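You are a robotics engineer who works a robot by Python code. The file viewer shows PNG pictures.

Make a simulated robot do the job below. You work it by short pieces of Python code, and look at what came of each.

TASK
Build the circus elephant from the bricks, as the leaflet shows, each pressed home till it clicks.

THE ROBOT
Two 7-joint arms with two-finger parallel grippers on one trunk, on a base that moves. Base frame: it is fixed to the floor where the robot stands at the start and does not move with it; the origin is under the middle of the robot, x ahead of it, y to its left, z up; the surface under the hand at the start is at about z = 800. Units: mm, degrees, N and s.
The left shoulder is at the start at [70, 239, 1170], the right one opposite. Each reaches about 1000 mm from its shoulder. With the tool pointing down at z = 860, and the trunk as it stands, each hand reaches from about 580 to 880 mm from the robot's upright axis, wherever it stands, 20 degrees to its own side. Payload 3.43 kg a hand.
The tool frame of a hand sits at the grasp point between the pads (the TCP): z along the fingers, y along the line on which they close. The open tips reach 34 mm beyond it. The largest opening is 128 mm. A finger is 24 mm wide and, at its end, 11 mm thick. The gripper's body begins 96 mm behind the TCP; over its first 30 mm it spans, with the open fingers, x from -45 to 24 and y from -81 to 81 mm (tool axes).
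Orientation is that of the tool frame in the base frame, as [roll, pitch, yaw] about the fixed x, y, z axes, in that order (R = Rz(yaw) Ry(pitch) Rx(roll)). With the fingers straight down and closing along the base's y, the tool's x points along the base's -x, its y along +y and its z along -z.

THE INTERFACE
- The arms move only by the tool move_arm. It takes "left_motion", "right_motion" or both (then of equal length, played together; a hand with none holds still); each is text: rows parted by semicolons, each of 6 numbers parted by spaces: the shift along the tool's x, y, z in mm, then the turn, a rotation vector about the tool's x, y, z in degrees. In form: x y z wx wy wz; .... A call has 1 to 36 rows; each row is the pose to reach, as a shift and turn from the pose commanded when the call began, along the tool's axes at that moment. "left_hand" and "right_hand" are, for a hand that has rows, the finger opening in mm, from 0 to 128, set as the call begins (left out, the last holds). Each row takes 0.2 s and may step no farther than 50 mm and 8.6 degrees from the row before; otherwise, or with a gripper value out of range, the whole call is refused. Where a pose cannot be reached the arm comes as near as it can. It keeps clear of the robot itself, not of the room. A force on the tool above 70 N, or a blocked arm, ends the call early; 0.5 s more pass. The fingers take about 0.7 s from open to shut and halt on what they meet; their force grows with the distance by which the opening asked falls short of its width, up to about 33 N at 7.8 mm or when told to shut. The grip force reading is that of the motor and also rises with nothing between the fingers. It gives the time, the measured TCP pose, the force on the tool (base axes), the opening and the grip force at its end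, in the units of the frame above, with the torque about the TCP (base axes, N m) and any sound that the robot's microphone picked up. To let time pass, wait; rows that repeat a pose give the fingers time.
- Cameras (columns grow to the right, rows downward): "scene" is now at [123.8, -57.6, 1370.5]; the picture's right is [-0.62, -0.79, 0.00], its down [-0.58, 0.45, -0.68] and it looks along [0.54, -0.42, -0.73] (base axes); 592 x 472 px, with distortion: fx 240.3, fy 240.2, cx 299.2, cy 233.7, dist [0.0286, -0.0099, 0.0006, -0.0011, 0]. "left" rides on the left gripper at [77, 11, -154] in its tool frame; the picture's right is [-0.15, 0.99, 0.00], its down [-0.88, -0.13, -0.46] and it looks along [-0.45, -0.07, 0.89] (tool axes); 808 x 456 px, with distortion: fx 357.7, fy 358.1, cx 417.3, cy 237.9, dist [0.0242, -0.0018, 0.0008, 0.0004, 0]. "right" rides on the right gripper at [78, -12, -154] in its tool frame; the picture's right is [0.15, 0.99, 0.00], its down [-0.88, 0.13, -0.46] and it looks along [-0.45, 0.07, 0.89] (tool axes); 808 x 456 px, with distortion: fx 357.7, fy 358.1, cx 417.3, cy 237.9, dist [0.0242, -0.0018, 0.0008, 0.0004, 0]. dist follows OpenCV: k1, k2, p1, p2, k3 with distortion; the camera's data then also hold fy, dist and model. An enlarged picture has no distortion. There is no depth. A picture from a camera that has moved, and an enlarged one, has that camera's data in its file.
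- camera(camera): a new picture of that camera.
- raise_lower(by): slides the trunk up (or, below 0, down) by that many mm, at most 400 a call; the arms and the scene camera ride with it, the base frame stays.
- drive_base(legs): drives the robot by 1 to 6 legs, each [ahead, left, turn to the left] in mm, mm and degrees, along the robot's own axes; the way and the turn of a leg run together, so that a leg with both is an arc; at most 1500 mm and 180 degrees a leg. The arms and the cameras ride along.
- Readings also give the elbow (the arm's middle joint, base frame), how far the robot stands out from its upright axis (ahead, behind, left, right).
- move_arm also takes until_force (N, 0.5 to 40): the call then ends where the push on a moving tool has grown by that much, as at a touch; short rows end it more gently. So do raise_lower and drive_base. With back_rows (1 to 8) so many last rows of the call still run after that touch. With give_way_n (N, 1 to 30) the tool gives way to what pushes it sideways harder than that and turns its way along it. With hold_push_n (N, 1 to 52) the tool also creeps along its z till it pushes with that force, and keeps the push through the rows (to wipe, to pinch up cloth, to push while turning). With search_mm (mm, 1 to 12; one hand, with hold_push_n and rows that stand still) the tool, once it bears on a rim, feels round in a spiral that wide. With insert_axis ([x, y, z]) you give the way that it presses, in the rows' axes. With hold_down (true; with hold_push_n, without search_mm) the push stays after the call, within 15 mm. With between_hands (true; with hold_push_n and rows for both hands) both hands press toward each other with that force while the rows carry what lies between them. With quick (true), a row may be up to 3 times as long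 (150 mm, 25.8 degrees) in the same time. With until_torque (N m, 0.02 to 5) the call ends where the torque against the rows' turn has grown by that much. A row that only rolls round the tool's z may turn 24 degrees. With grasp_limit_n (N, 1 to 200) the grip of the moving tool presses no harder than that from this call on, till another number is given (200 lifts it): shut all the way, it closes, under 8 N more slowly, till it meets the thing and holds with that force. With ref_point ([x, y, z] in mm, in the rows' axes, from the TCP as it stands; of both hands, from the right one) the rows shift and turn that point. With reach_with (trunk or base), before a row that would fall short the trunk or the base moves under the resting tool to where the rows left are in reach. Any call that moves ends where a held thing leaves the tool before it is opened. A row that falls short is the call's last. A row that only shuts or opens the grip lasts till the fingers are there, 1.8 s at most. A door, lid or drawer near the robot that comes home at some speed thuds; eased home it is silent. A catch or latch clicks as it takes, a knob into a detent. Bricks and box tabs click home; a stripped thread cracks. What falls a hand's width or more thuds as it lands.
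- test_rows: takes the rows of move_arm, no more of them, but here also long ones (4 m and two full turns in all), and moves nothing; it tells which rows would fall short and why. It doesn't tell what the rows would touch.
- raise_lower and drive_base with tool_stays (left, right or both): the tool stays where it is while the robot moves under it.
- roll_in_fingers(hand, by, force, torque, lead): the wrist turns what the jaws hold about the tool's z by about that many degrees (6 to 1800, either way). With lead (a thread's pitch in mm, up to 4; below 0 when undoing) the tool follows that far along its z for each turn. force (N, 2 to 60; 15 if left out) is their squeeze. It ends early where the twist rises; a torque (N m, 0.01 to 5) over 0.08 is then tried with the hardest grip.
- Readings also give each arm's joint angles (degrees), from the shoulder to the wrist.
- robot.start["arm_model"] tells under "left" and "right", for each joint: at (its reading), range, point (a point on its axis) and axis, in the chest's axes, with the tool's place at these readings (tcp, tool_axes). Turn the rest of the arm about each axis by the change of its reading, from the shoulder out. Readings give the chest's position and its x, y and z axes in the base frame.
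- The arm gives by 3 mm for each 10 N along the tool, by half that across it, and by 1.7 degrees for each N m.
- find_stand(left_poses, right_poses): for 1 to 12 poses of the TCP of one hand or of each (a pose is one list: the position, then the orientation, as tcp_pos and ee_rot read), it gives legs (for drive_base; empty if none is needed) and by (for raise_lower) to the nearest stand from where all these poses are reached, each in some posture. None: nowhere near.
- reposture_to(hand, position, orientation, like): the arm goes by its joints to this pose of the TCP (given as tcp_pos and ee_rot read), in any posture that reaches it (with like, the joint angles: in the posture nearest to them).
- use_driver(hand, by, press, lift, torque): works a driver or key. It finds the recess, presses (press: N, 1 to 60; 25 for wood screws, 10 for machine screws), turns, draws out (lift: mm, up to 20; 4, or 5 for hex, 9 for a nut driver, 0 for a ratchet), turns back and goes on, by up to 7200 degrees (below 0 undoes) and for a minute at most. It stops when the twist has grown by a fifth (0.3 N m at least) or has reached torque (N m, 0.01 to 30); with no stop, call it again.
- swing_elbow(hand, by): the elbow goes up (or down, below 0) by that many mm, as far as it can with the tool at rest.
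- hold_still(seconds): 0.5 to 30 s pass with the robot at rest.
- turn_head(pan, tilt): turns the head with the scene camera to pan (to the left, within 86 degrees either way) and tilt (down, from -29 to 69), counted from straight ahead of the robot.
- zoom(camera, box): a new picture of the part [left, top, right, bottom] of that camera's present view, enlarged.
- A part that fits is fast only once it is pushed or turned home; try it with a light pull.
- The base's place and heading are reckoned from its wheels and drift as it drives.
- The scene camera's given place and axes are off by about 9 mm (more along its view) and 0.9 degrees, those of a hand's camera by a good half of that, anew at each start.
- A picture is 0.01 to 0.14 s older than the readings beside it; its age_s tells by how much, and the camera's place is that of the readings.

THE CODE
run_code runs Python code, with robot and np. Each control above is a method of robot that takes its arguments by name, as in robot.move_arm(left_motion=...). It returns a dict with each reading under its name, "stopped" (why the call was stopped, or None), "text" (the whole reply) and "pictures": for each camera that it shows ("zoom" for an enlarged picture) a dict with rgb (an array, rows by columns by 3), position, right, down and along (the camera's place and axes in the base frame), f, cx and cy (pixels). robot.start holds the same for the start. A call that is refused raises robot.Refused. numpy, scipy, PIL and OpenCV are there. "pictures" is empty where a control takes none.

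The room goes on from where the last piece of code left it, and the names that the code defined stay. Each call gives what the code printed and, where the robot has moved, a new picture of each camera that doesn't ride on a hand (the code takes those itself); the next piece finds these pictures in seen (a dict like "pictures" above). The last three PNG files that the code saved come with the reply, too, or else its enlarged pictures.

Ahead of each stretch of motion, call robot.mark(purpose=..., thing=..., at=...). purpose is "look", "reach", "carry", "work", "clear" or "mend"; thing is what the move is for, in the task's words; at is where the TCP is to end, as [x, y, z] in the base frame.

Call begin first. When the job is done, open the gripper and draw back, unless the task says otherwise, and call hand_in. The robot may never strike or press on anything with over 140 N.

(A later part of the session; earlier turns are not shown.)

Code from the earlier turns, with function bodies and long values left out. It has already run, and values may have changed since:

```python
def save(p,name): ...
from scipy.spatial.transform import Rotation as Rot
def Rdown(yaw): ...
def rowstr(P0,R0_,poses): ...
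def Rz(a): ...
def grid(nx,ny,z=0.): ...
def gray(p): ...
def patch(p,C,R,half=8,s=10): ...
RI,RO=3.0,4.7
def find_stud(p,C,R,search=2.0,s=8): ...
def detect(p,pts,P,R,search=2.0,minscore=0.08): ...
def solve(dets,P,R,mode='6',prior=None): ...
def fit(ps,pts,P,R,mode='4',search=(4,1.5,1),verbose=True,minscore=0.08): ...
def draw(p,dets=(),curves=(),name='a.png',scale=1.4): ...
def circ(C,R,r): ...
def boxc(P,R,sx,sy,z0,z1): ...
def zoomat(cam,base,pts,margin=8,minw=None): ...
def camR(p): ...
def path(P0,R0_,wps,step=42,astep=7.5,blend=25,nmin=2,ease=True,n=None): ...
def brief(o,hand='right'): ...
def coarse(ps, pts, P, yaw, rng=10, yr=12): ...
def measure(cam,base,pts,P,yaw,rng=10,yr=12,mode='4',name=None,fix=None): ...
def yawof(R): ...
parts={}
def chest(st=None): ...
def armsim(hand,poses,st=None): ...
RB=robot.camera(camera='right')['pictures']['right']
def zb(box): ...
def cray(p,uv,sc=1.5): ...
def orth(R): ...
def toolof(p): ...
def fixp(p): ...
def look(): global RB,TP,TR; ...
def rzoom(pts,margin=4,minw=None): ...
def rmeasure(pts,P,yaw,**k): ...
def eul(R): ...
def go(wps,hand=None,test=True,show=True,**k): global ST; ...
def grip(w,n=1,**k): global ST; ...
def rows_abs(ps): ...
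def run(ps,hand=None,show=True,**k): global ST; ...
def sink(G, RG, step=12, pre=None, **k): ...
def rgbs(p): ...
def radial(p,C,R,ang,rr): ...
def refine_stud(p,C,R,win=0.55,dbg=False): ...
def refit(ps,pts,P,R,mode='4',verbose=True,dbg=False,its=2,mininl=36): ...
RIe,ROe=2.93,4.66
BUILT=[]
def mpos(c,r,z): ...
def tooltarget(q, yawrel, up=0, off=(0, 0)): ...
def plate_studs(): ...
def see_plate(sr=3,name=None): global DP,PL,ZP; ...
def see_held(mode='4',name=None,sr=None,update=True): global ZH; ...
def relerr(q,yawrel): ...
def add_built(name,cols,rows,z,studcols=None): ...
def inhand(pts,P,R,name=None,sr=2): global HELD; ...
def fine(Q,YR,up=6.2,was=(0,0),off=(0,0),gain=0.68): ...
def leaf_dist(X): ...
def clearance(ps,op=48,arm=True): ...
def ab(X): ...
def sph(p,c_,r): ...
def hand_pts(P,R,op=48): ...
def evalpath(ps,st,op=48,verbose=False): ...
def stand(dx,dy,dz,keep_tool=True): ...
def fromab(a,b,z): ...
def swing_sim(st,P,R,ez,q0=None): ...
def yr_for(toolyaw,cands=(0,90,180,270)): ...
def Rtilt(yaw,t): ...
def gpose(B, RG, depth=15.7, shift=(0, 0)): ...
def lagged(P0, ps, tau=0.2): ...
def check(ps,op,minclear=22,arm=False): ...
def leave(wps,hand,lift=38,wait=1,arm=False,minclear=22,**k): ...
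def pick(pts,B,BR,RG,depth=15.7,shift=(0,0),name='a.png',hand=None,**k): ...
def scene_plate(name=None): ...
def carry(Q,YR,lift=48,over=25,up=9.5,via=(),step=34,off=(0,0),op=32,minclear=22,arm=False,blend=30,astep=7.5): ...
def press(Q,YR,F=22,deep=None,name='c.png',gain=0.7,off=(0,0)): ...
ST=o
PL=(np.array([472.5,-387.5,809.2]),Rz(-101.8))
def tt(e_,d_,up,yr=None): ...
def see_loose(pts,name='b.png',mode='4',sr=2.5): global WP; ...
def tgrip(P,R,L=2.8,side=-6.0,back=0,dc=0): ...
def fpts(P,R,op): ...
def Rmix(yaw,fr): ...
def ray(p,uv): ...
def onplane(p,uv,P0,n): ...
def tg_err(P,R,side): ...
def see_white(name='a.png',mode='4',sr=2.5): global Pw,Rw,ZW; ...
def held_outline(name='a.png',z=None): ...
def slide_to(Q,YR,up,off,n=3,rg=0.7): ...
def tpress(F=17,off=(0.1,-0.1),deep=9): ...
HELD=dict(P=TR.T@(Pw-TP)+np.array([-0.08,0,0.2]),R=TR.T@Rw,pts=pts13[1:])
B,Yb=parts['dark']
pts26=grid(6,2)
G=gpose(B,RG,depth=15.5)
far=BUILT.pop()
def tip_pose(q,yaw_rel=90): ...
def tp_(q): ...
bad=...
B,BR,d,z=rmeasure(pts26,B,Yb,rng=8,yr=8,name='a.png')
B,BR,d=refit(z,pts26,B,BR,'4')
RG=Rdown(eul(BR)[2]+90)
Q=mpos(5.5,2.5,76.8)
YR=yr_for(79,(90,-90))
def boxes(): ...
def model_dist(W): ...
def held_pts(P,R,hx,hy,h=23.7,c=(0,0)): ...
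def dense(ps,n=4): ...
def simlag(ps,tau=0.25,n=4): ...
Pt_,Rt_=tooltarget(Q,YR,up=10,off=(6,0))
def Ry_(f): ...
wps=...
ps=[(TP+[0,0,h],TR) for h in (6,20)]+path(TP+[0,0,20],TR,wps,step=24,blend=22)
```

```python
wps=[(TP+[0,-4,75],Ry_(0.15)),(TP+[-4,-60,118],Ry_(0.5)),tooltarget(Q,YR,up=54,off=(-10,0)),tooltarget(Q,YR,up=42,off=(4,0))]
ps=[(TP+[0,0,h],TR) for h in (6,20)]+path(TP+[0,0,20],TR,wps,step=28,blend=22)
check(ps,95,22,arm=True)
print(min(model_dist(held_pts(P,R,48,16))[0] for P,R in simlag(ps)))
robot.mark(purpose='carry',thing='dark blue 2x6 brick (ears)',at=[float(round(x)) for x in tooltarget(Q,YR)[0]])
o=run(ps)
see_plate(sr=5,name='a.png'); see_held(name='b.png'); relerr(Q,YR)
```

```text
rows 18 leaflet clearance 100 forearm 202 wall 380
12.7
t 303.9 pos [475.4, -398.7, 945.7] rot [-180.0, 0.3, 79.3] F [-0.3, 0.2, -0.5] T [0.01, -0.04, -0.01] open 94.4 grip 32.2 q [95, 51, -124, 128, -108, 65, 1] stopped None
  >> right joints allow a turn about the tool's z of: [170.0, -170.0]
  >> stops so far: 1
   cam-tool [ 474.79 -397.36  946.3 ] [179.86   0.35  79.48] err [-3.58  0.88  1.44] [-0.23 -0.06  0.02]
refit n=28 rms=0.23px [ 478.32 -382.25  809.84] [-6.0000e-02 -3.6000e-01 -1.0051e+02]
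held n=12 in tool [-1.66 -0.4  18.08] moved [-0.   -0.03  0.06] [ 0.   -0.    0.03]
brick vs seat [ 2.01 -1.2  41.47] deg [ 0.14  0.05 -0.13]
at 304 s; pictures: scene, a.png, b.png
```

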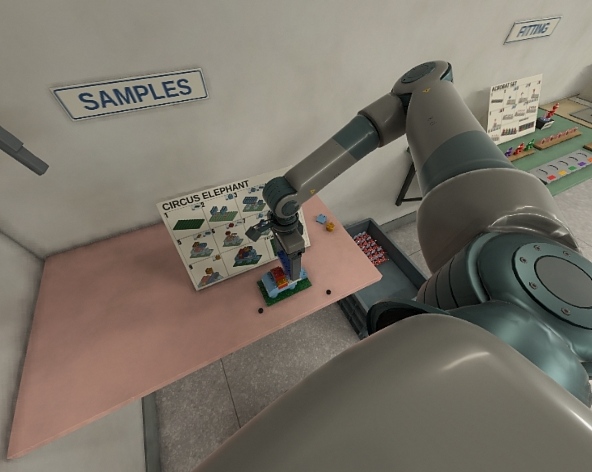

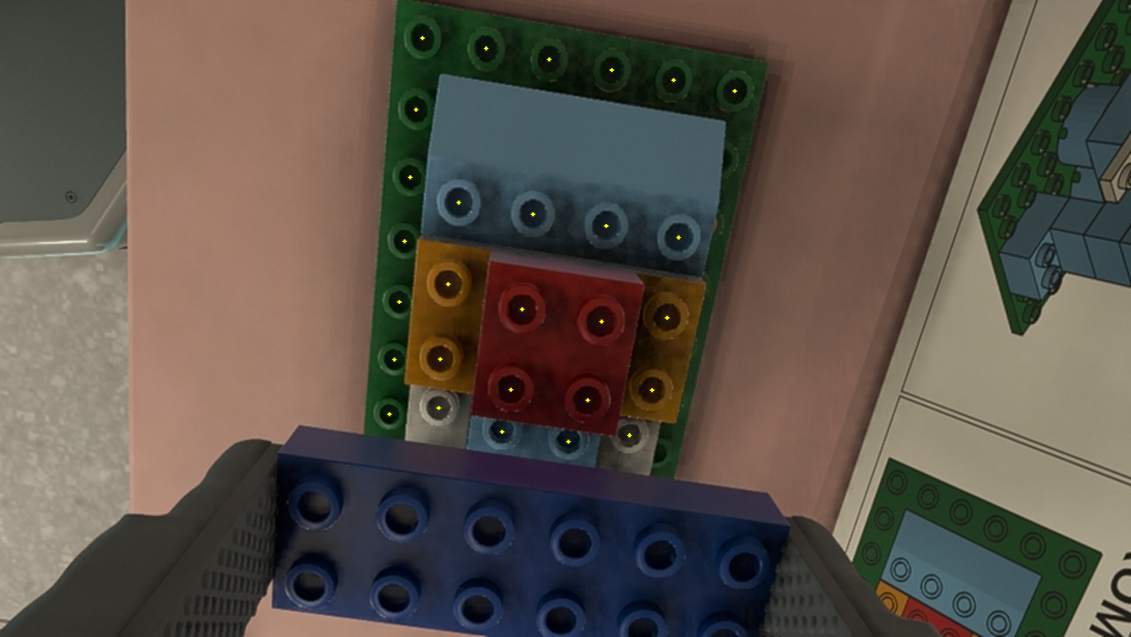

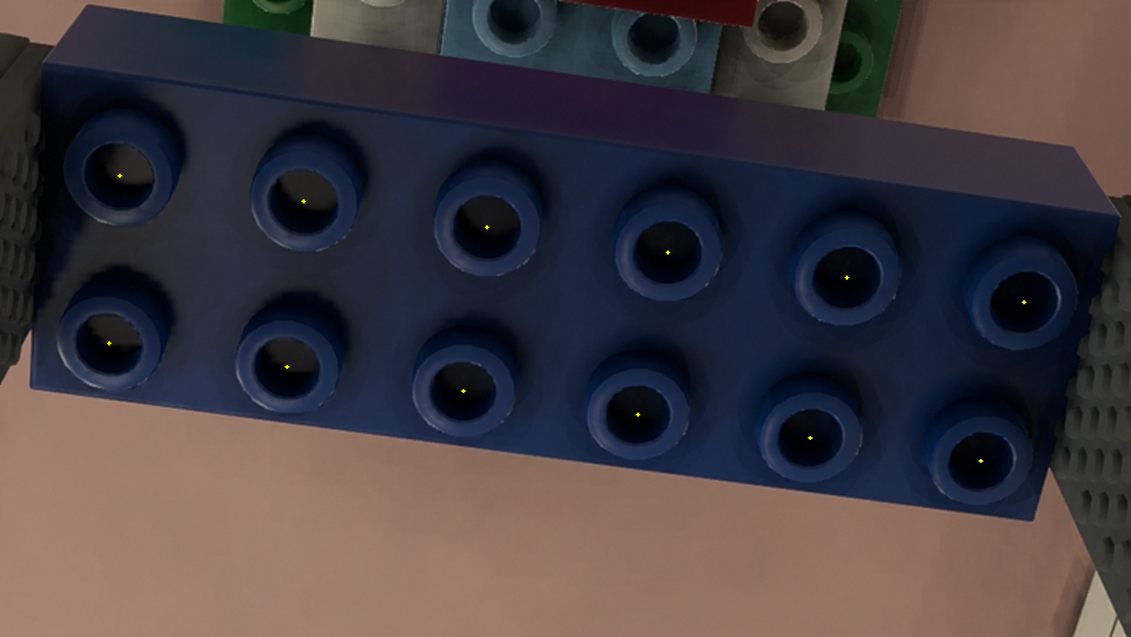

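```python
Pq_,Rq_=tooltarget(Q,YR); Rm=Rot.from_rotvec(Rot.from_matrix(Rq_@TR.T).as_rotvec()*0.5).as_matrix()@TR
def tt(up,off): return PL[0]+PL[1]@(Q+[off[0],off[1],up])-Rm@HELD['P'],Rm
o=run([tt(37,(3.5,-0.3)),tt(28,(3.8,-0.2)),tt(18,(3.2,-0.2)),tt(11,(2.4,-0.2)),tt(7.8,(1.9,-0.2))])
see_plate(name='a.png'); see_held(); relerr(Q,YR)
```

```text
t 305.5 pos [476.8, -400.1, 913.7] rot [-179.9, 0.3, 79.8] F [-0.2, 0.4, -0.9] T [0.03, -0.01, 0.01] open 94.4 grip 33.4 q [91, 50, -125, 126, -111, 63, 1] stopped None
  >> right joints allow a turn about the tool's z of: [180.0, -180.0]
  >> stops so far: 1
   cam-tool [ 474.97 -398.72  912.67] [179.99   0.27  79.74] err [-0.77 -1.09  0.05] [0.11 0.03 0.2 ]
refit n=25 rms=0.25px [ 477.39 -382.39  809.36] [  -0.11   -0.25 -100.72]
held n=12 in tool [-1.65 -0.4  18.06] moved [ 0.01  0.   -0.03] [-0.    0.   -0.01]
brick vs seat [2.6  0.1  8.38] deg [0.07 0.01 0.35]
at 305 s; pictures: scene, a.png
```

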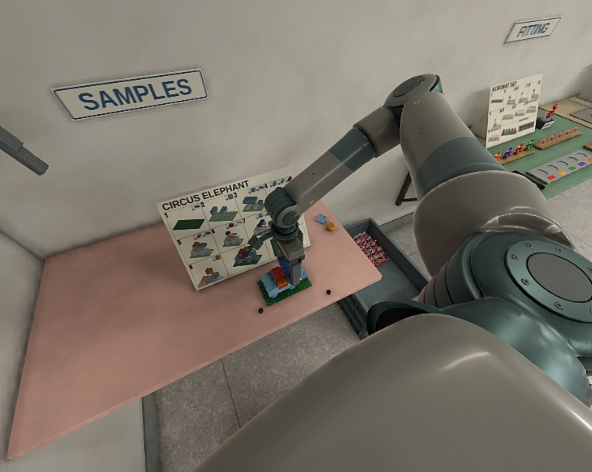

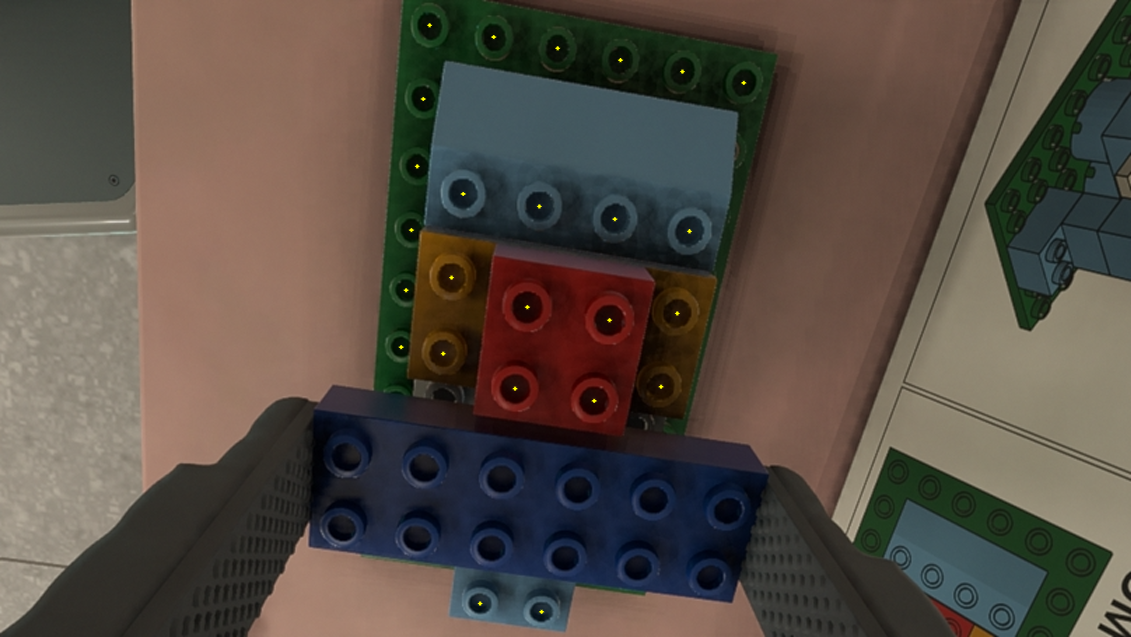

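```python
robot.mark(purpose='work',thing='dark blue 2x6 brick: press home',at=[float(round(x)) for x in tooltarget(Q,YR)[0]])
ok=press(Q,YR,F=23,gain=0.86); print(ok)
```

```text
brick vs seat [2.6  0.1  8.38] deg [0.07 0.01 0.35]
t 308.0 pos [478.5, -398.3, 904.0] rot [-180.0, 0.2, 79.3] F [-0.7, 1.9, 3.5] T [0.05, -0.03, 0.05] open 94.4 grip 33.0 q [90, 50, -124, 125, -112, 62, 1] stopped stopped in row 10 (right hand): the force on the tool changed by as much as was asked; the commanded pose now lies on the row's line, as far along as the tool got
  >> right joints allow a turn about the tool's z of: [180.0, -180.0]
  >> heard: click
  >> stops so far: 1
  >> stopped in row 10 (right hand): the force on the tool changed by as much as was asked; the commanded pose now lies on the row's line, as far along as the tool got
   cam-tool [ 476.52 -396.9   904.32] [1.7996e+02 1.6000e-01 7.9400e+01] err [ 1.26 -0.31 14.04] [ 0.11 -0.09 -0.1 ]
refit n=29 rms=0.21px [ 478.62 -382.83  809.47] [-1.0000e-02 -1.7000e-01 -1.0059e+02]
held n=12 in tool [-1.67 -0.4  18.04] moved [-0.02 -0.   -0.01] [-0.    0.   -0.01]
brick vs seat [ 0.17  0.12 -0.04] deg [-0.01  0.05 -0.11]
True
at 308 s; pictures: scene, c.png
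```

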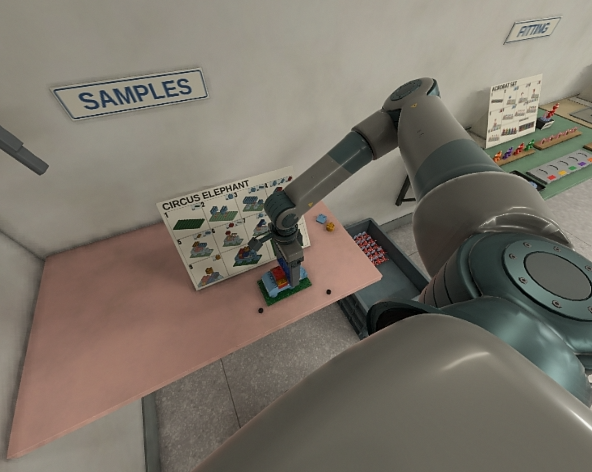

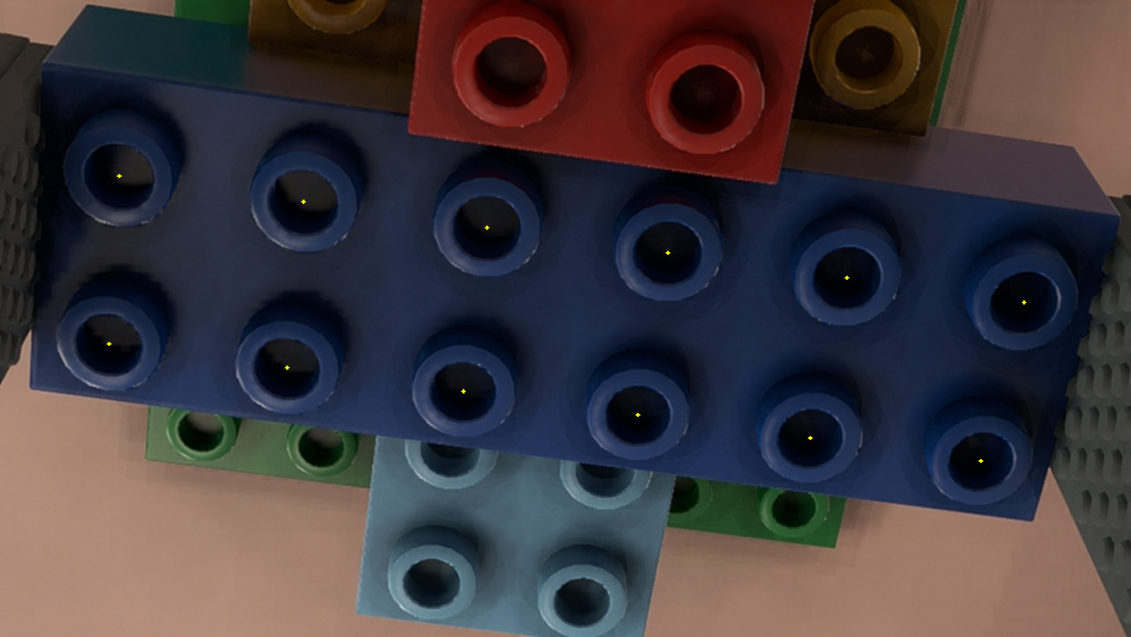

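```python
add_built('ears',[5,6],range(6),76.8)
B,Yb=parts['slope2']; pts21=grid(2,1)
for t in (0,):
    RG=Rdown(Yb-90); G=gpose(B,RG,depth=15.5,shift=(6.5,0)); print(G,eul(RG),ab(G))
    wps=[(np.array([490,-480,950.]),Rdown(50)),(np.array([530,-620,930.]),Rdown(-10)),(G+[-15,0,62],Rdown(-58)),(G+[0,0,36],RG)]
    ps=[(TP+[0,0,0.5],TR.copy())]*2+[(TP+[0,0,h],TR) for h in (4,15,29,38)]+path(TP+[0,0,38],TR,wps,step=38,blend=35,astep=8.2)
    check(ps,104,0,arm=True)
    print([round(leaf_dist(hand_pts(P,R,104)).min()) for P,R in ps])
    print([model_dist(fpts(P,R,104))[0].item() for P,R in simlag(ps)[::4]])
    check(ps+[(G+[0,0,18],RG),(G,RG)],44,0,arm=True)
```

```text
[ 623.05919423 -675.94440576  840.8       ] [-180.      0.    -70.91] [[  87.7 -104.6  840.8]]
rows 26 leaflet clearance 23 forearm 79 wall 190
[78, 78, 79, 85, 92, 97, 93, 86, 81, 76, 71, 66, 69, 80, 89, 78, 60, 40, 26, 26, 26, 34, 39, 28, 29, 31]
[3.5, 3.5, 3.5, 3.5, 3.5, 4.8, 13.3, 18.6, 22.2, 24.8, 27.1, 32.5, 40.1, 44.1, 48.9, 61.5, 75.8, 91.5, 109.2, 128.4, 149.0, 169.2, 190.8, 212.5, 231.2, 238.1, 236.7, 236.1, 235.7]
rows 28 leaflet clearance 32 forearm 68 wall 190
at 308 s; pictures: scene
```

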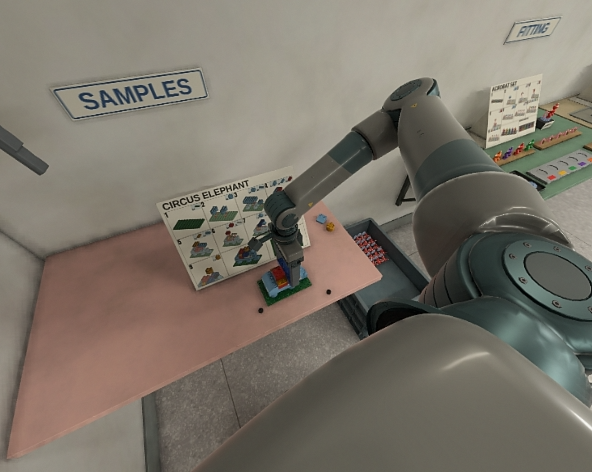

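```python
wps=[(np.array([485,-490,950.]),Rdown(48)),(np.array([515,-660,930.]),Rdown(-15)),(np.array([590,-700,905.]),Rdown(-58)),(G+[0,-2,36],RG)]
ps=[(TP+[0,0,0.5],TR.copy())]*2+[(TP+[0,0,h],TR) for h in (4,15,29,38)]+path(TP+[0,0,38],TR,wps,step=38,blend=35,astep=8.2)
print([round(leaf_dist(hand_pts(P,R,104)).min()) for P,R in simlag(ps)[::4]])
check(ps,104,26,arm=True)
robot.mark(purpose='reach',thing='light blue 2x2 slope (forehead)',at=[float(round(x)) for x in G])
o=run(ps,hand=104)
B,BR,d,z=rmeasure(pts21,B,Yb,rng=8,yr=8,name='a.png'); B,BR,d=refit(z,pts21,B,BR,'4'); save(RB,'b.png')
pts22=grid(2,2)
Po,Ro,d,z=rmeasure(pts22,parts['ornd'][0],parts['ornd'][1],rng=8,yr=8,name='c.png'); print('ornd in slope frame',BR.T@(Po-B))
```

```text
[77, 78, 78, 79, 82, 87, 92, 93, 90, 86, 82, 78, 74, 74, 84, 101, 99, 86, 72, 62, 58, 60, 59, 63, 59, 42, 36, 34, 33]
rows 26 leaflet clearance 33 forearm 81 wall 190
t 314.2 pos [625.2, -680.7, 874.8] rot [-180.0, 0.0, -70.9] F [0.3, -0.3, -0.4] T [0.05, 0.03, -0.02] open 104.5 grip 0.0 q [84, 60, -118, 76, -85, 57, 87] stopped None
  >> right joints allow a turn about the tool's z of: [80.0, -250.0]
  >> stops so far: 1
   cam-tool [ 626.82 -679.36  874.43] [ 1.7991e+02 -1.4000e-01 -7.0920e+01] err [ 3.76 -1.41 -2.37] [-0.16  0.04 -0.01]
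fit n=2 rms=0.00px rad=2.96 [ 627.71 -681.81  820.94] [ 0.    0.   19.04]
refit n=2 rms=0.00px [ 627.77 -681.82  820.96] [ 0.    0.   19.03]
fit n=4 rms=0.49px rad=3.01 [ 569.86 -672.14  822.07] [  0.     0.   -14.75]
ornd in slope frame [-51.58638709  28.03145041   1.10985543]
at 314 s; pictures: scene, a.png, b.png, c.png
```

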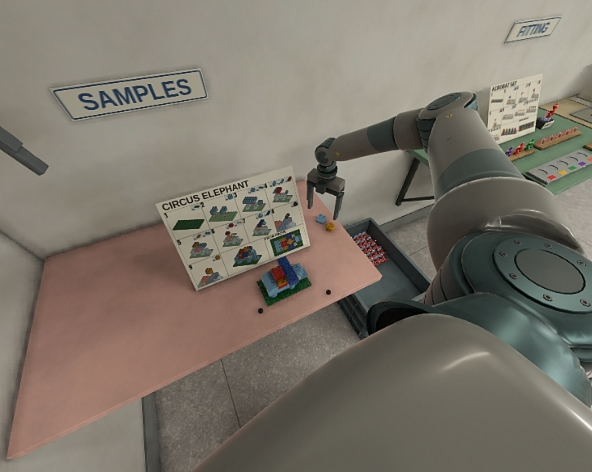

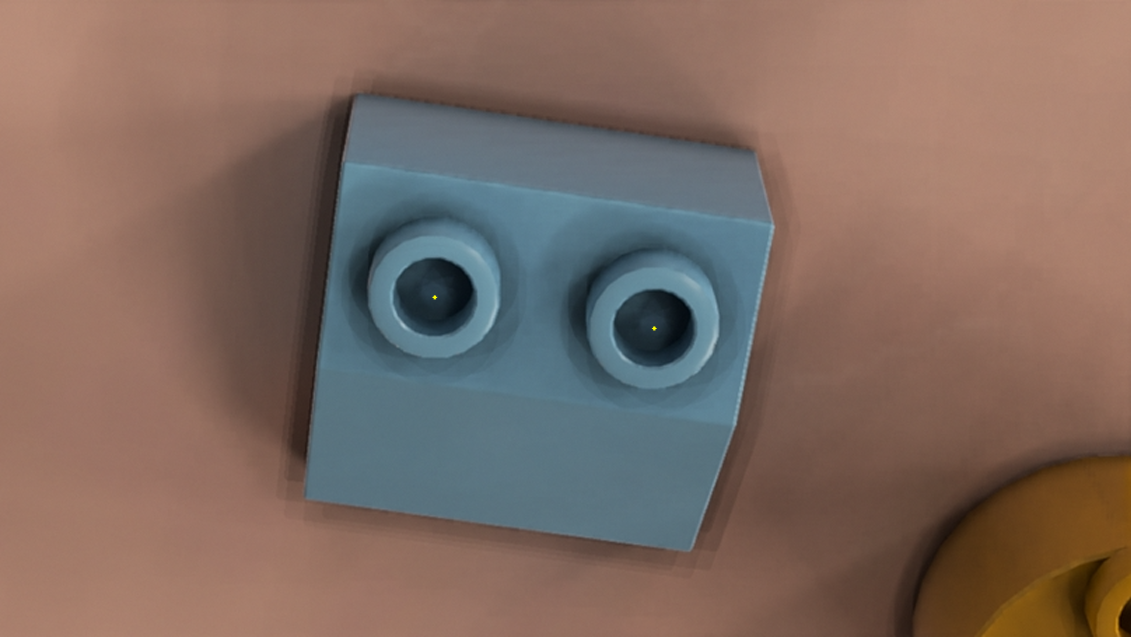

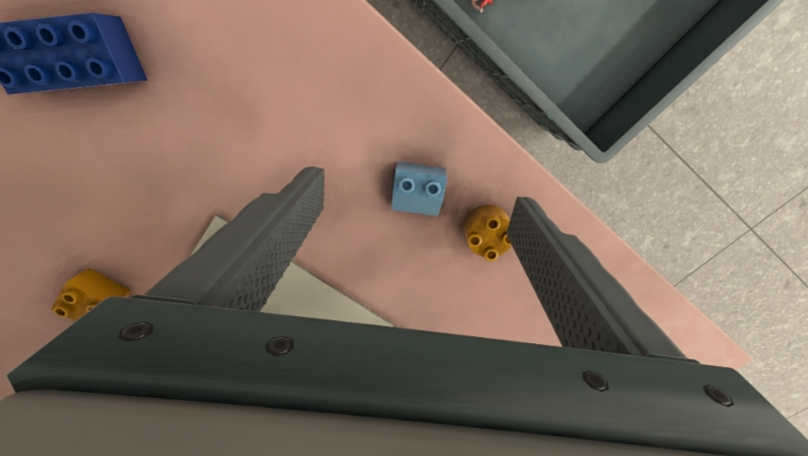

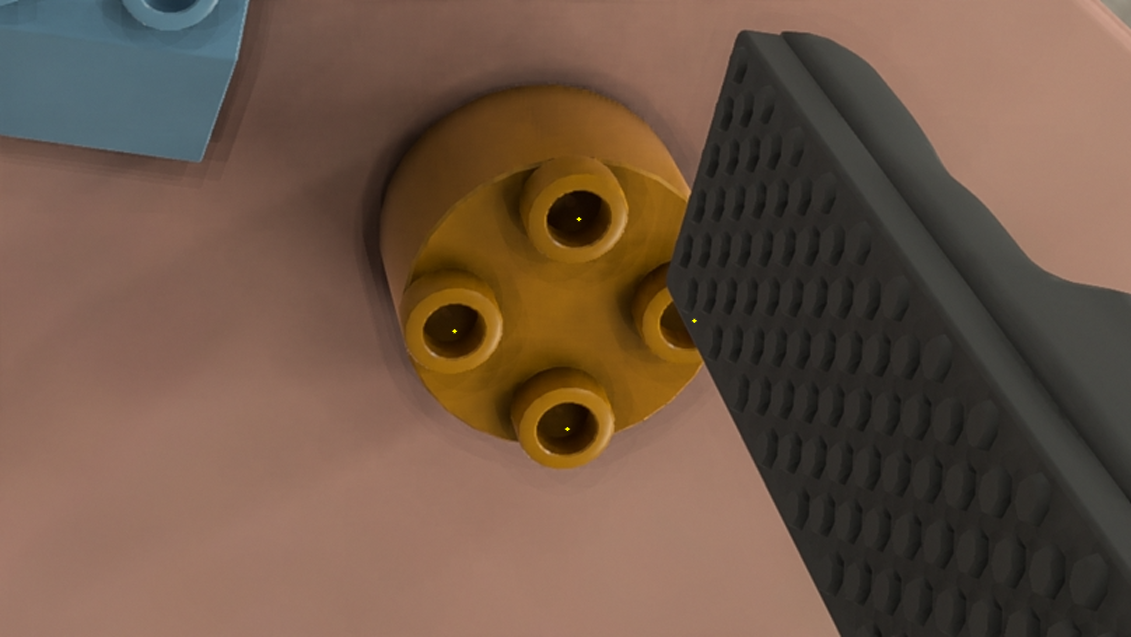

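```python
parts['ornd']=(Po,eul(Ro)[2])
RG=Rdown(eul(BR)[2]-90); G=gpose(B,RG,depth=16,shift=(6.8,0))
sink(G,RG,hand=41,pre=3)
assert np.linalg.norm(ST['right_wrist_force'])<4
z=rzoom(B+pts21@BR.T,18); B2,BR2,d=fit(z,pts21,B,BR,'4',search=(3,1)); print('in tool',TR.T@(B2-TP))
grip(0)
inhand(pts21,B2,BR2,'a.png',sr=3)
Q=mpos(7,2.5,76.8); YR=-90; print(eul(tooltarget(Q,YR)[1]),tooltarget(Q,YR)[0])
```

```text
t 316.7 pos [623.3, -675.9, 840.9] rot [180.0, 0.3, -70.8] F [-0.2, -0.9, -0.5] T [-0.01, -0.04, 0.0] open 40.8 grip 0.0 q [82, 58, -120, 74, -84, 53, 87] stopped None
  >> right joints allow a turn about the tool's z of: [90.0, -250.0]
  >> stops so far: 1
   cam-tool [ 623.9  -673.65  840.43] [179.92   0.24 -70.98] err [-1.65  1.75  1.47] [ 0.2   0.15 -0.01]
fit n=2 rms=0.00px rad=2.96 [ 627.01 -681.27  821.79] [ 0.    0.   19.07]
in tool [ 8.29748728 -0.48126743 18.61177002]
t 317.2 pos [622.8, -675.6, 841.3] rot [179.9, 0.4, -70.8] F [0.5, 0.0, -0.4] T [-0.01, 0.02, 0.01] open 30.6 grip 32.9 q [82, 58, -120, 74, -84, 54, 87] stopped None
  >> right joints allow a turn about the tool's z of: [90.0, -250.0]
  >> stops so far: 1
held n=2 [ 8.74 -0.3  18.44] [ 1.7969e+02  1.1000e-01 -8.9940e+01]
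[179.89   0.49  79.47] [ 470.01610784 -430.41190823  904.9075293 ]
at 317 s; pictures: scene, a.png
```

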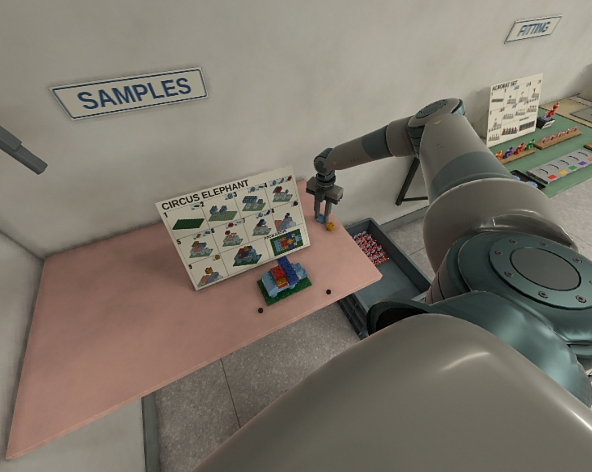

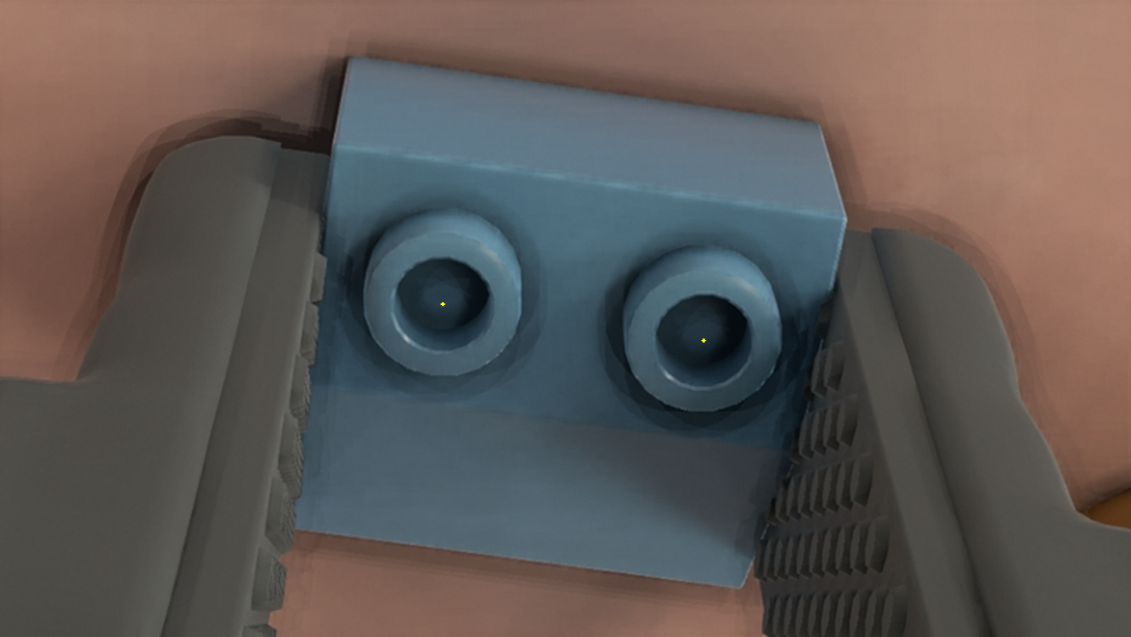

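```python
Pt_,Rt_=tooltarget(Q,YR,up=11,off=(7,0))
wps=[(TP+[-3,-3,48],TR),(np.array([585,-702,910.]),Rdown(-55)),(np.array([510,-660,932.]),Rdown(-12)),(tooltarget(Q,YR,up=32,off=(70,0))[0],Rdown(55)),tooltarget(Q,YR,up=27,off=(14,0)),(Pt_,Rt_)]
ps=[(TP+[0,0,h],TR) for h in (6,20)]+path(TP+[0,0,20],TR,wps,step=34,blend=28,astep=8.0)
print([round(leaf_dist(hand_pts(P,R,31)).min()) for P,R in simlag(ps)[::4]])
print([model_dist(held_pts(P,R,16,16,c=(0,8)))[0].item() for P,R in simlag(ps)[::3]])
check(ps,31,26,arm=True)
robot.mark(purpose='carry',thing='light blue 2x2 slope (forehead)',at=[float(round(x)) for x in tooltarget(Q,YR)[0]])
o=run(ps)
see_plate(sr=5,name='a.png'); see_held(name='b.png'); relerr(Q,YR)
```

```text
[32, 32, 31, 33, 39, 51, 68, 84, 91, 94, 100, 98, 96, 96, 98, 104, 104, 101, 103, 109, 115, 118, 120, 120, 117, 116, 115]
[234.9, 234.9, 235.0, 235.1, 235.5, 237.2, 239.5, 239.7, 235.6, 229.8, 222.9, 215.5, 208.2, 201.0, 193.6, 185.7, 177.0, 167.3, 157.1, 145.7, 132.3, 118.8, 104.1, 90.2, 77.1, 65.4, 54.4, 44.1, 34.8, 27.2, 22.4, 18.5, 13.4, 10.3, 8.6, 7.6]
rows 24 leaflet clearance 31 forearm 68 wall 190
t 322.5 pos [467.3, -437.6, 914.2] rot [179.9, 0.4, 79.3] F [0.6, 0.0, -0.3] T [-0.01, 0.01, 0.0] open 30.6 grip 33.3 q [89, 57, -122, 126, -112, 65, -4] stopped None
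  >> right joints allow a turn about the tool's z of: [180.0, -170.0]
  >> stops so far: 1
   cam-tool [ 466.74 -436.2   914.17] [179.89   0.33  79.33] err [-2.    1.06 -1.76] [ 0.15 -0.03 -0.14]
refit n=25 rms=0.21px [ 479.6  -382.46  809.94] [ 1.0000e-02 -1.9000e-01 -1.0061e+02]
held n=2 in tool [ 8.65 -0.3  18.52] moved [-0.09  0.01  0.08] [ 0. -0.  0.]
brick vs seat [ 6.92 -2.98  8.71] deg [-0.01  0.17 -0.11]
at 323 s; pictures: scene, a.png, b.png
```

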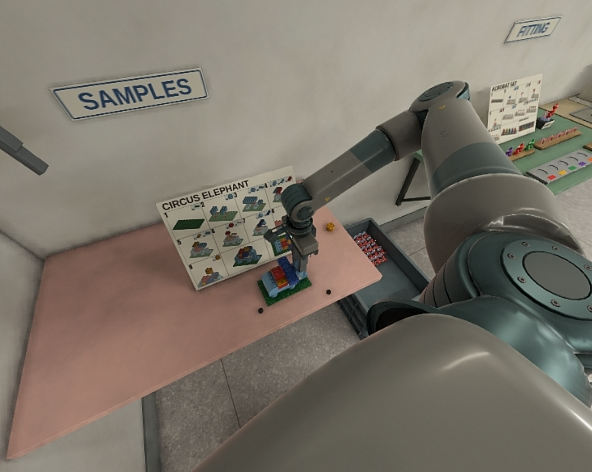

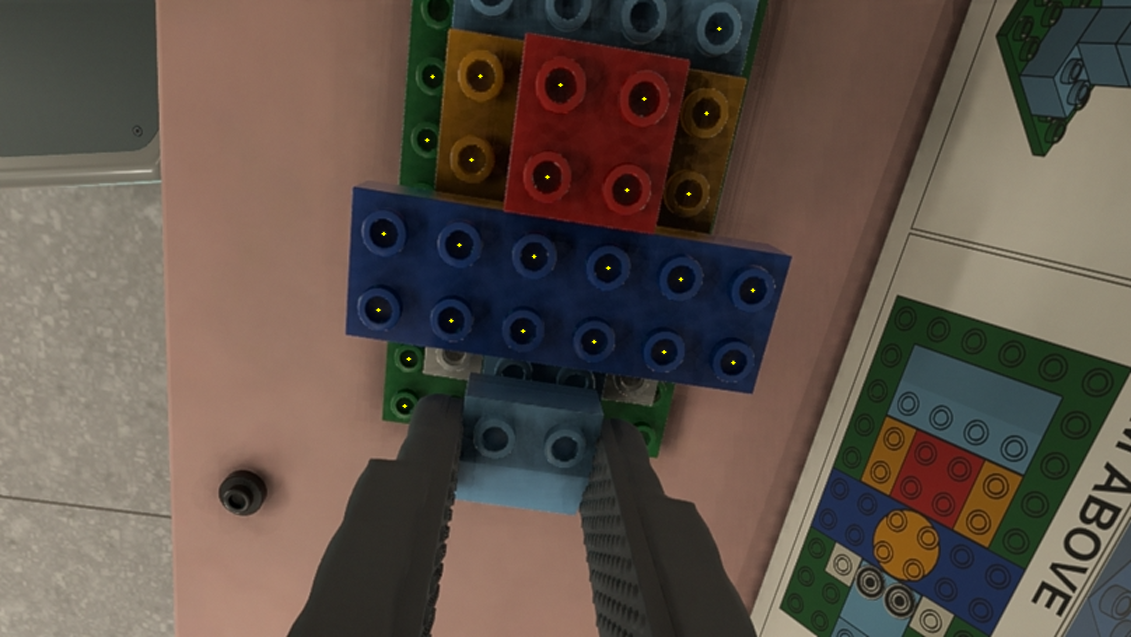

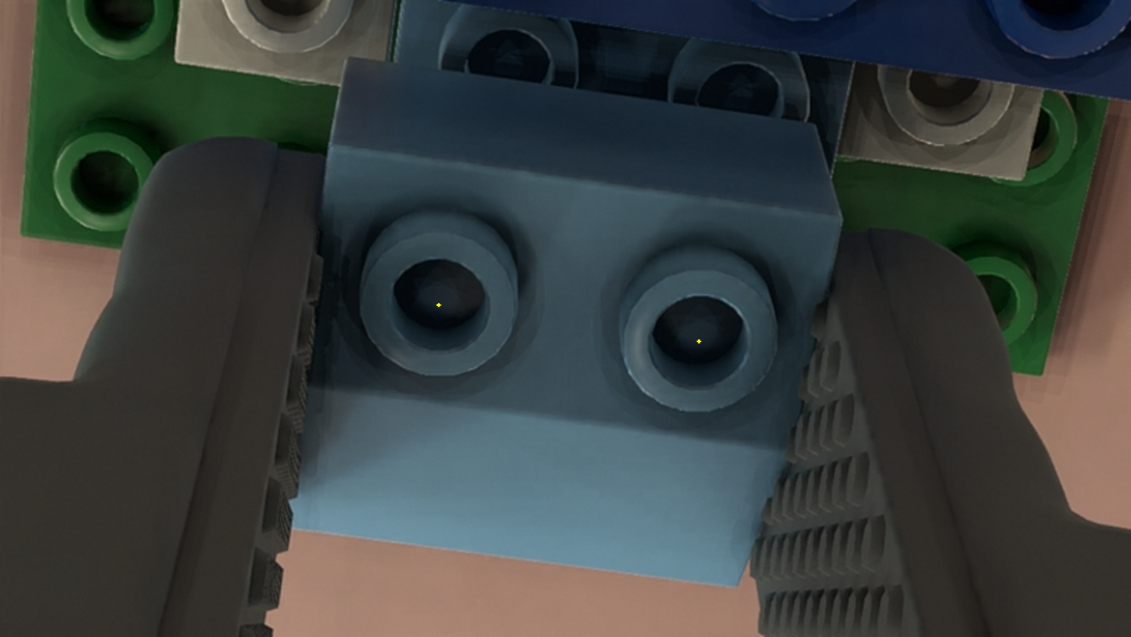

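```python
slide_to(Q,YR,7.0,(1.2,-0.5))
see_plate(); see_held(); e,w=relerr(Q,YR)
if np.hypot(*e[:2])<2.0:
    robot.mark(purpose='work',thing='2x2 slope: press home',at=[float(round(x)) for x in tooltarget(Q,YR)[0]])
    print(press(Q,YR,F=22,gain=0.86))
```

```text
t 323.4 pos [470.0, -432.7, 914.2] rot [179.9, 0.4, 79.3] F [-0.8, -0.6, 0.1] T [-0.01, -0.02, -0.02] open 30.6 grip 33.7 q [89, 56, -122, 126, -112, 65, -4] stopped None
  >> right joints allow a turn about the tool's z of: [180.0, -170.0]
  >> stops so far: 1
   cam-tool [ 469.45 -431.81  913.88] [179.97   0.35  79.36] err [-0.79 -0.81  1.42] [ 0.11  0.07 -0.05]
refit n=27 rms=0.21px [ 479.45 -382.51  809.77] [  -0.12   -0.22 -100.6 ]
held n=2 in tool [ 8.66 -0.3  18.49] moved [ 0.01 -0.   -0.03] [-0.  0. -0.]
brick vs seat [ 2.09 -1.21  8.6 ] deg [ 0.04  0.19 -0.1 ]
at 323 s; pictures: scene, 920_zoom.png, 921_zoom.png
```

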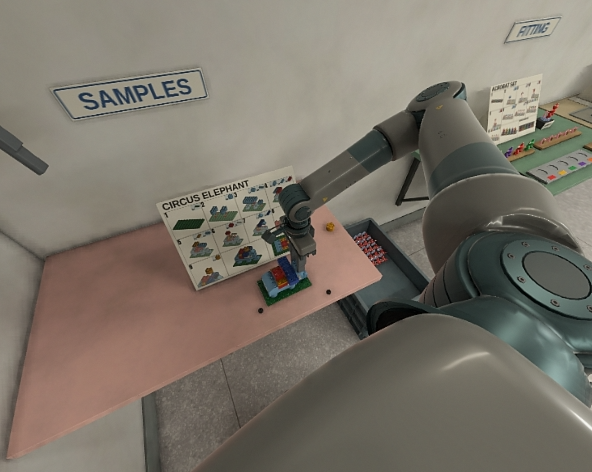

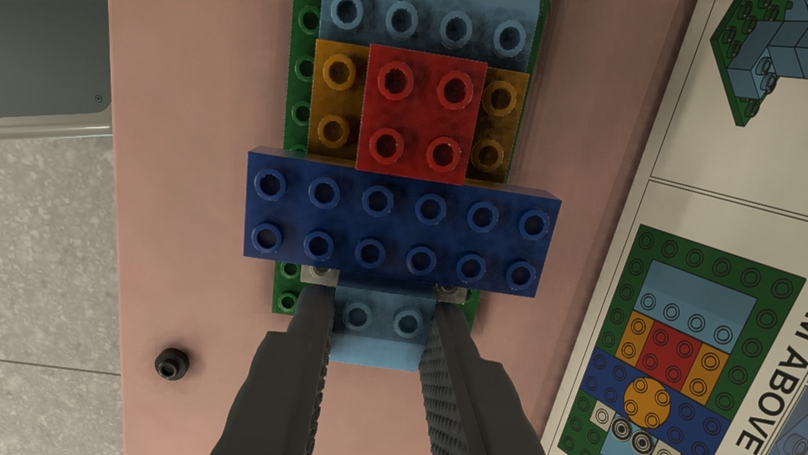

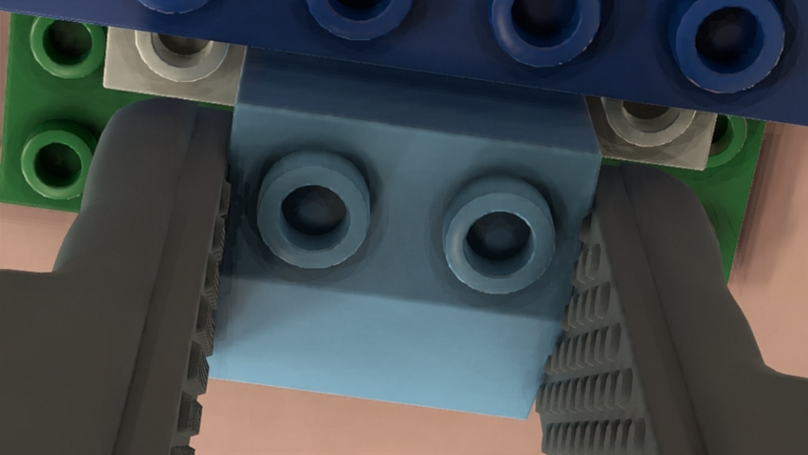

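```python
robot.mark(purpose='work',thing='2x2 slope: press home',at=[float(round(x)) for x in tooltarget(Q,YR)[0]])
print(press(Q,YR,F=22,gain=0.9))
```

```text
brick vs seat [ 2.09 -1.21  8.6 ] deg [ 0.04  0.19 -0.1 ]
t 325.9 pos [472.3, -430.8, 904.7] rot [179.8, 0.7, 79.7] F [-1.0, -1.4, 3.1] T [0.01, -0.04, -0.02] open 30.6 grip 32.9 q [87, 55, -121, 125, -113, 65, -4] stopped stopped in row 10 (right hand): the force on the tool changed by as much as was asked; the commanded pose now lies on the row's line, as far along as the tool got
  >> right joints allow a turn about the tool's z of: [180.0, -170.0]
  >> heard: click
  >> stops so far: 1
  >> stopped in row 10 (right hand): the force on the tool changed by as much as was asked; the commanded pose now lies on the row's line, as far along as the tool got
   cam-tool [ 470.   -428.7   904.22] [179.77   0.57  79.6 ] err [-0.84  1.5  12.93] [-0.13 -0.2   0.17]
refit n=27 rms=0.19px [ 478.57 -381.05  809.19] [-3.0000e-02 -1.7000e-01 -1.0075e+02]
held n=2 in tool [ 8.67 -0.3  18.44] moved [ 0.01 -0.   -0.05] [-0.    0.   -0.01]
brick vs seat [ 0.16  0.13 -0.42] deg [ 0.15 -0.09  0.3 ]
True
at 326 s; pictures: scene, c.png
```

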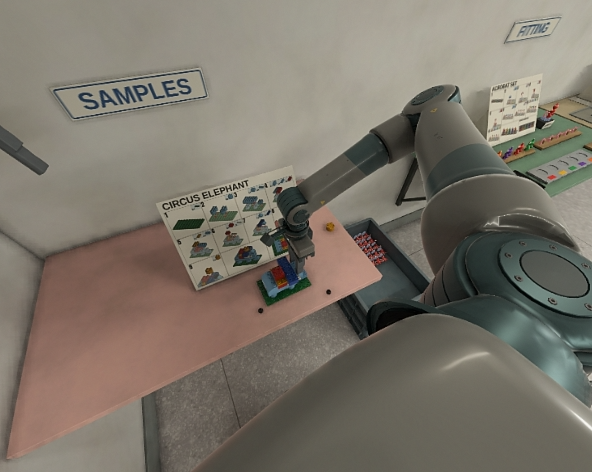

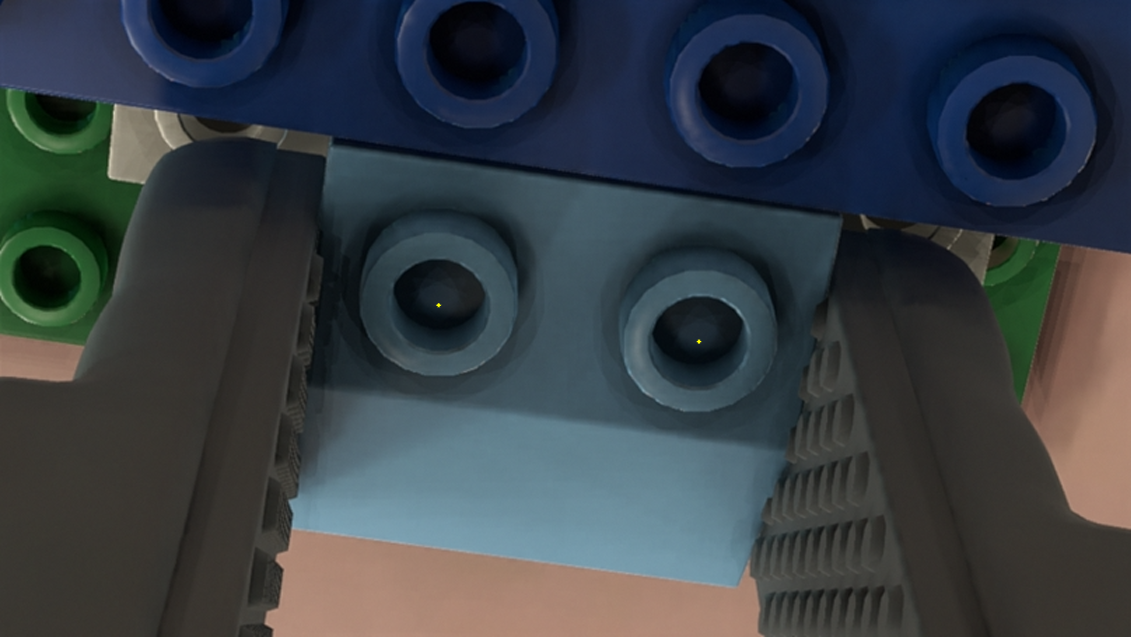

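```python
add_built('forehead',[7,8],[2,3],76.8,studcols=[7])
print(RI,RIe,ROe)
E0=np.array([369,-480,PL[0][2]])
z=rzoom(E0+np.array([[-20,-20,0],[20,20,0],[20,-20,0],[-20,20,0.]]),4)
d=find_stud(z,E0,PL[1],8); print(d)
E=onplane(z,d['uv'],PL[0],PL[1][:,2]); print(E,PL[1].T@(E-PL[0]))
th=np.linspace(0,2*np.pi,60); circ=np.c_[np.cos(th),np.sin(th),0*th]
def eye_curves(E,R): return [E+(circ*4.7)@R.T,E+(circ*7.8+[0,0,-4.5])@R.T,E+(circ*7.8+[0,0,-10.9])@R.T]
draw(z,[],eye_curves(E,PL[1]),name='a.png'); draw(z,[],name='b.png')
```

```text
3.0 2.93 4.66
{'uv': array([357.38558228, 217.40937278]), 'score': np.float64(1.375984596209337), 'rad': np.float64(3.0754494468580935), 'rms': np.float64(0.02514323401808416), 'off': (np.float64(-0.9257671752468704), np.float64(-6.370813530020178)), 'n': np.int64(48)}
[ 363.08570171 -477.70390451  809.58866838] [ 1.16492537e+02 -9.54412065e+01  4.49372810e-14]
at 326 s; pictures: a.png, b.png
```

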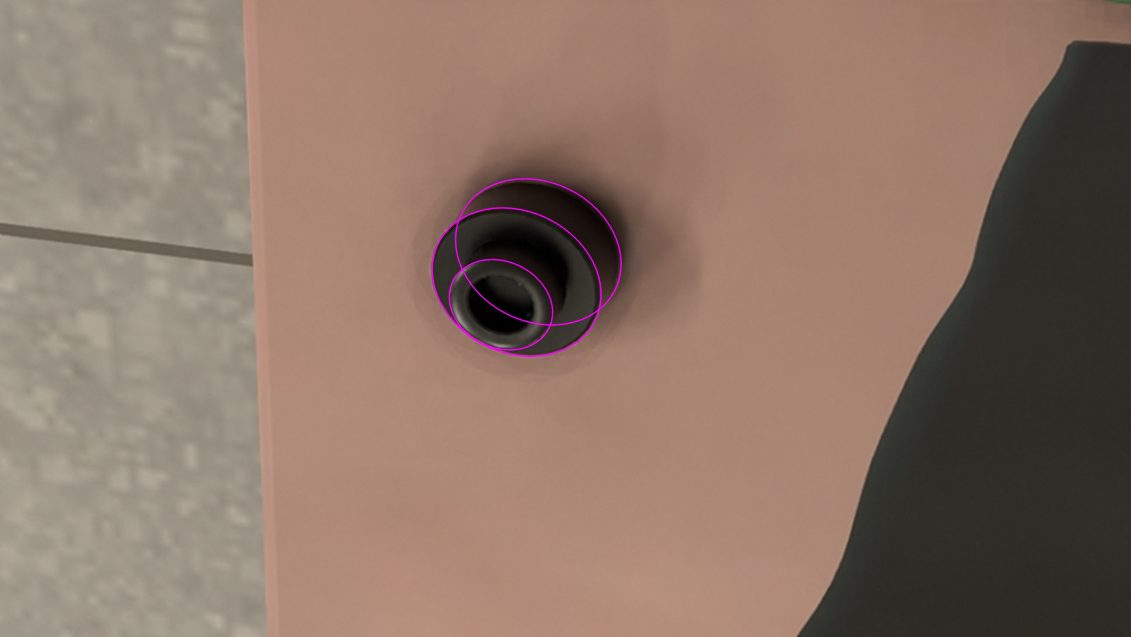

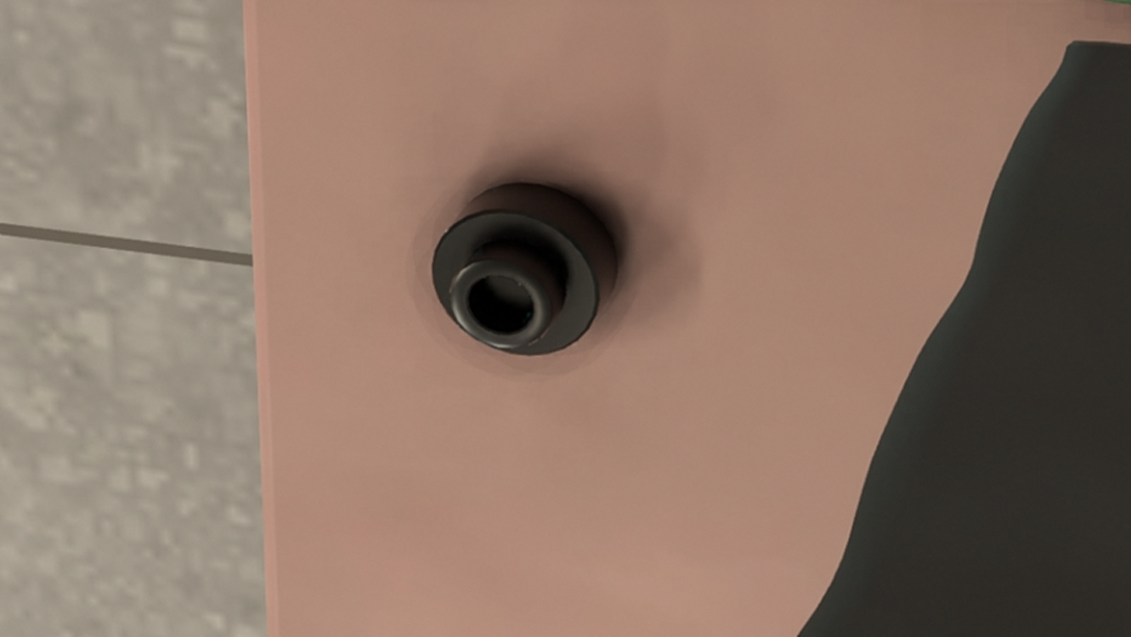

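```python
RG=Rdown(-10.7); G=gpose(E,RG,depth=4.0); print(G)
wps=[(TP+[-25,-18,32],Rdown(62)),(G+[14,4,52],Rdown(5)),(G+[0,0,19],RG)]
ps=[(TP+[0,0,0.5],TR.copy())]*2+[(TP+[0,0,h],TR) for h in (4,15,28)]+path(TP+[0,0,28],TR,wps,step=24,blend=22,astep=8.2)
print([model_dist(fpts(P,R,40))[0].item() for P,R in simlag(ps)[::3]])
check(ps,40,22,arm=True)
robot.mark(purpose='reach',thing='black round 1x1 plate (near eye)',at=[float(round(x)) for x in G])
o=run(ps,hand=40)
save(RB,'c.png')
see_plate(sr=5,name='a.png')
def see_eye(E0,name='b.png',sr=5):
    z=rzoom(E0+np.array([[-12,-12,0],[12,12,0],[12,-12,0],[-12,12,0.]]),2)
    d=find_stud(z,E0,PL[1],sr); E=onplane(z,d['uv'],PL[0],PL[1][:,2])
    d=find_stud(z,E,PL[1],1); E=onplane(z,d['uv'],PL[0],PL[1][:,2])
    print('eye',np.round(E,2),'plate frame',np.round(PL[1].T@(E-PL[0]),2),'in tool',np.round(TR.T@(E-TP),2),'rad',round(d['rad'],3))
    draw(z,[],[E+(circ*4.66)@PL[1].T,E+(circ*7.65+[0,0,-4.5])@PL[1].T],name=name); return E,z
E,z=see_eye(E)
```

```text
[ 363.08570171 -477.70390451  839.58866838]
[3.4, 3.4, 3.4, 3.4, 3.4, 3.4, 3.4, 5.9, 8.6, 11.0, 12.0, 11.5, 10.5, 12.8, 17.7, 24.3, 31.2, 35.2, 39.3, 43.6, 48.0, 52.1, 55.8, 58.9, 61.0, 62.2, 62.9, 63.2]
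rows 18 leaflet clearance 105 forearm 215 wall 414
t 330.2 pos [364.8, -482.0, 858.5] rot [179.6, 0.0, -10.8] F [0.0, 0.3, 0.5] T [0.0, 0.02, 0.0] open 40.3 grip 0.1 q [70, 69, -116, 134, -130, 66, 87] stopped None
  >> right joints allow a turn about the tool's z of: [90.0, -270.0]
  >> stops so far: 1
   cam-tool [ 364.87 -478.01  858.05] [ 1.7948e+02 -3.0000e-02 -1.0660e+01] err [ 1.78 -0.31 -0.54] [-0.51  0.06  0.04]
refit n=8 rms=0.13px [ 481.59 -379.83  808.59] [  -0.13   -0.11 -100.63]
eye [ 365.79 -476.85  809.05] plate frame [116.73 -95.91  -0.  ] in tool [ 0.67 -1.75 48.99] rad 2.944
at 330 s; pictures: scene, c.png, a.png, b.png
```

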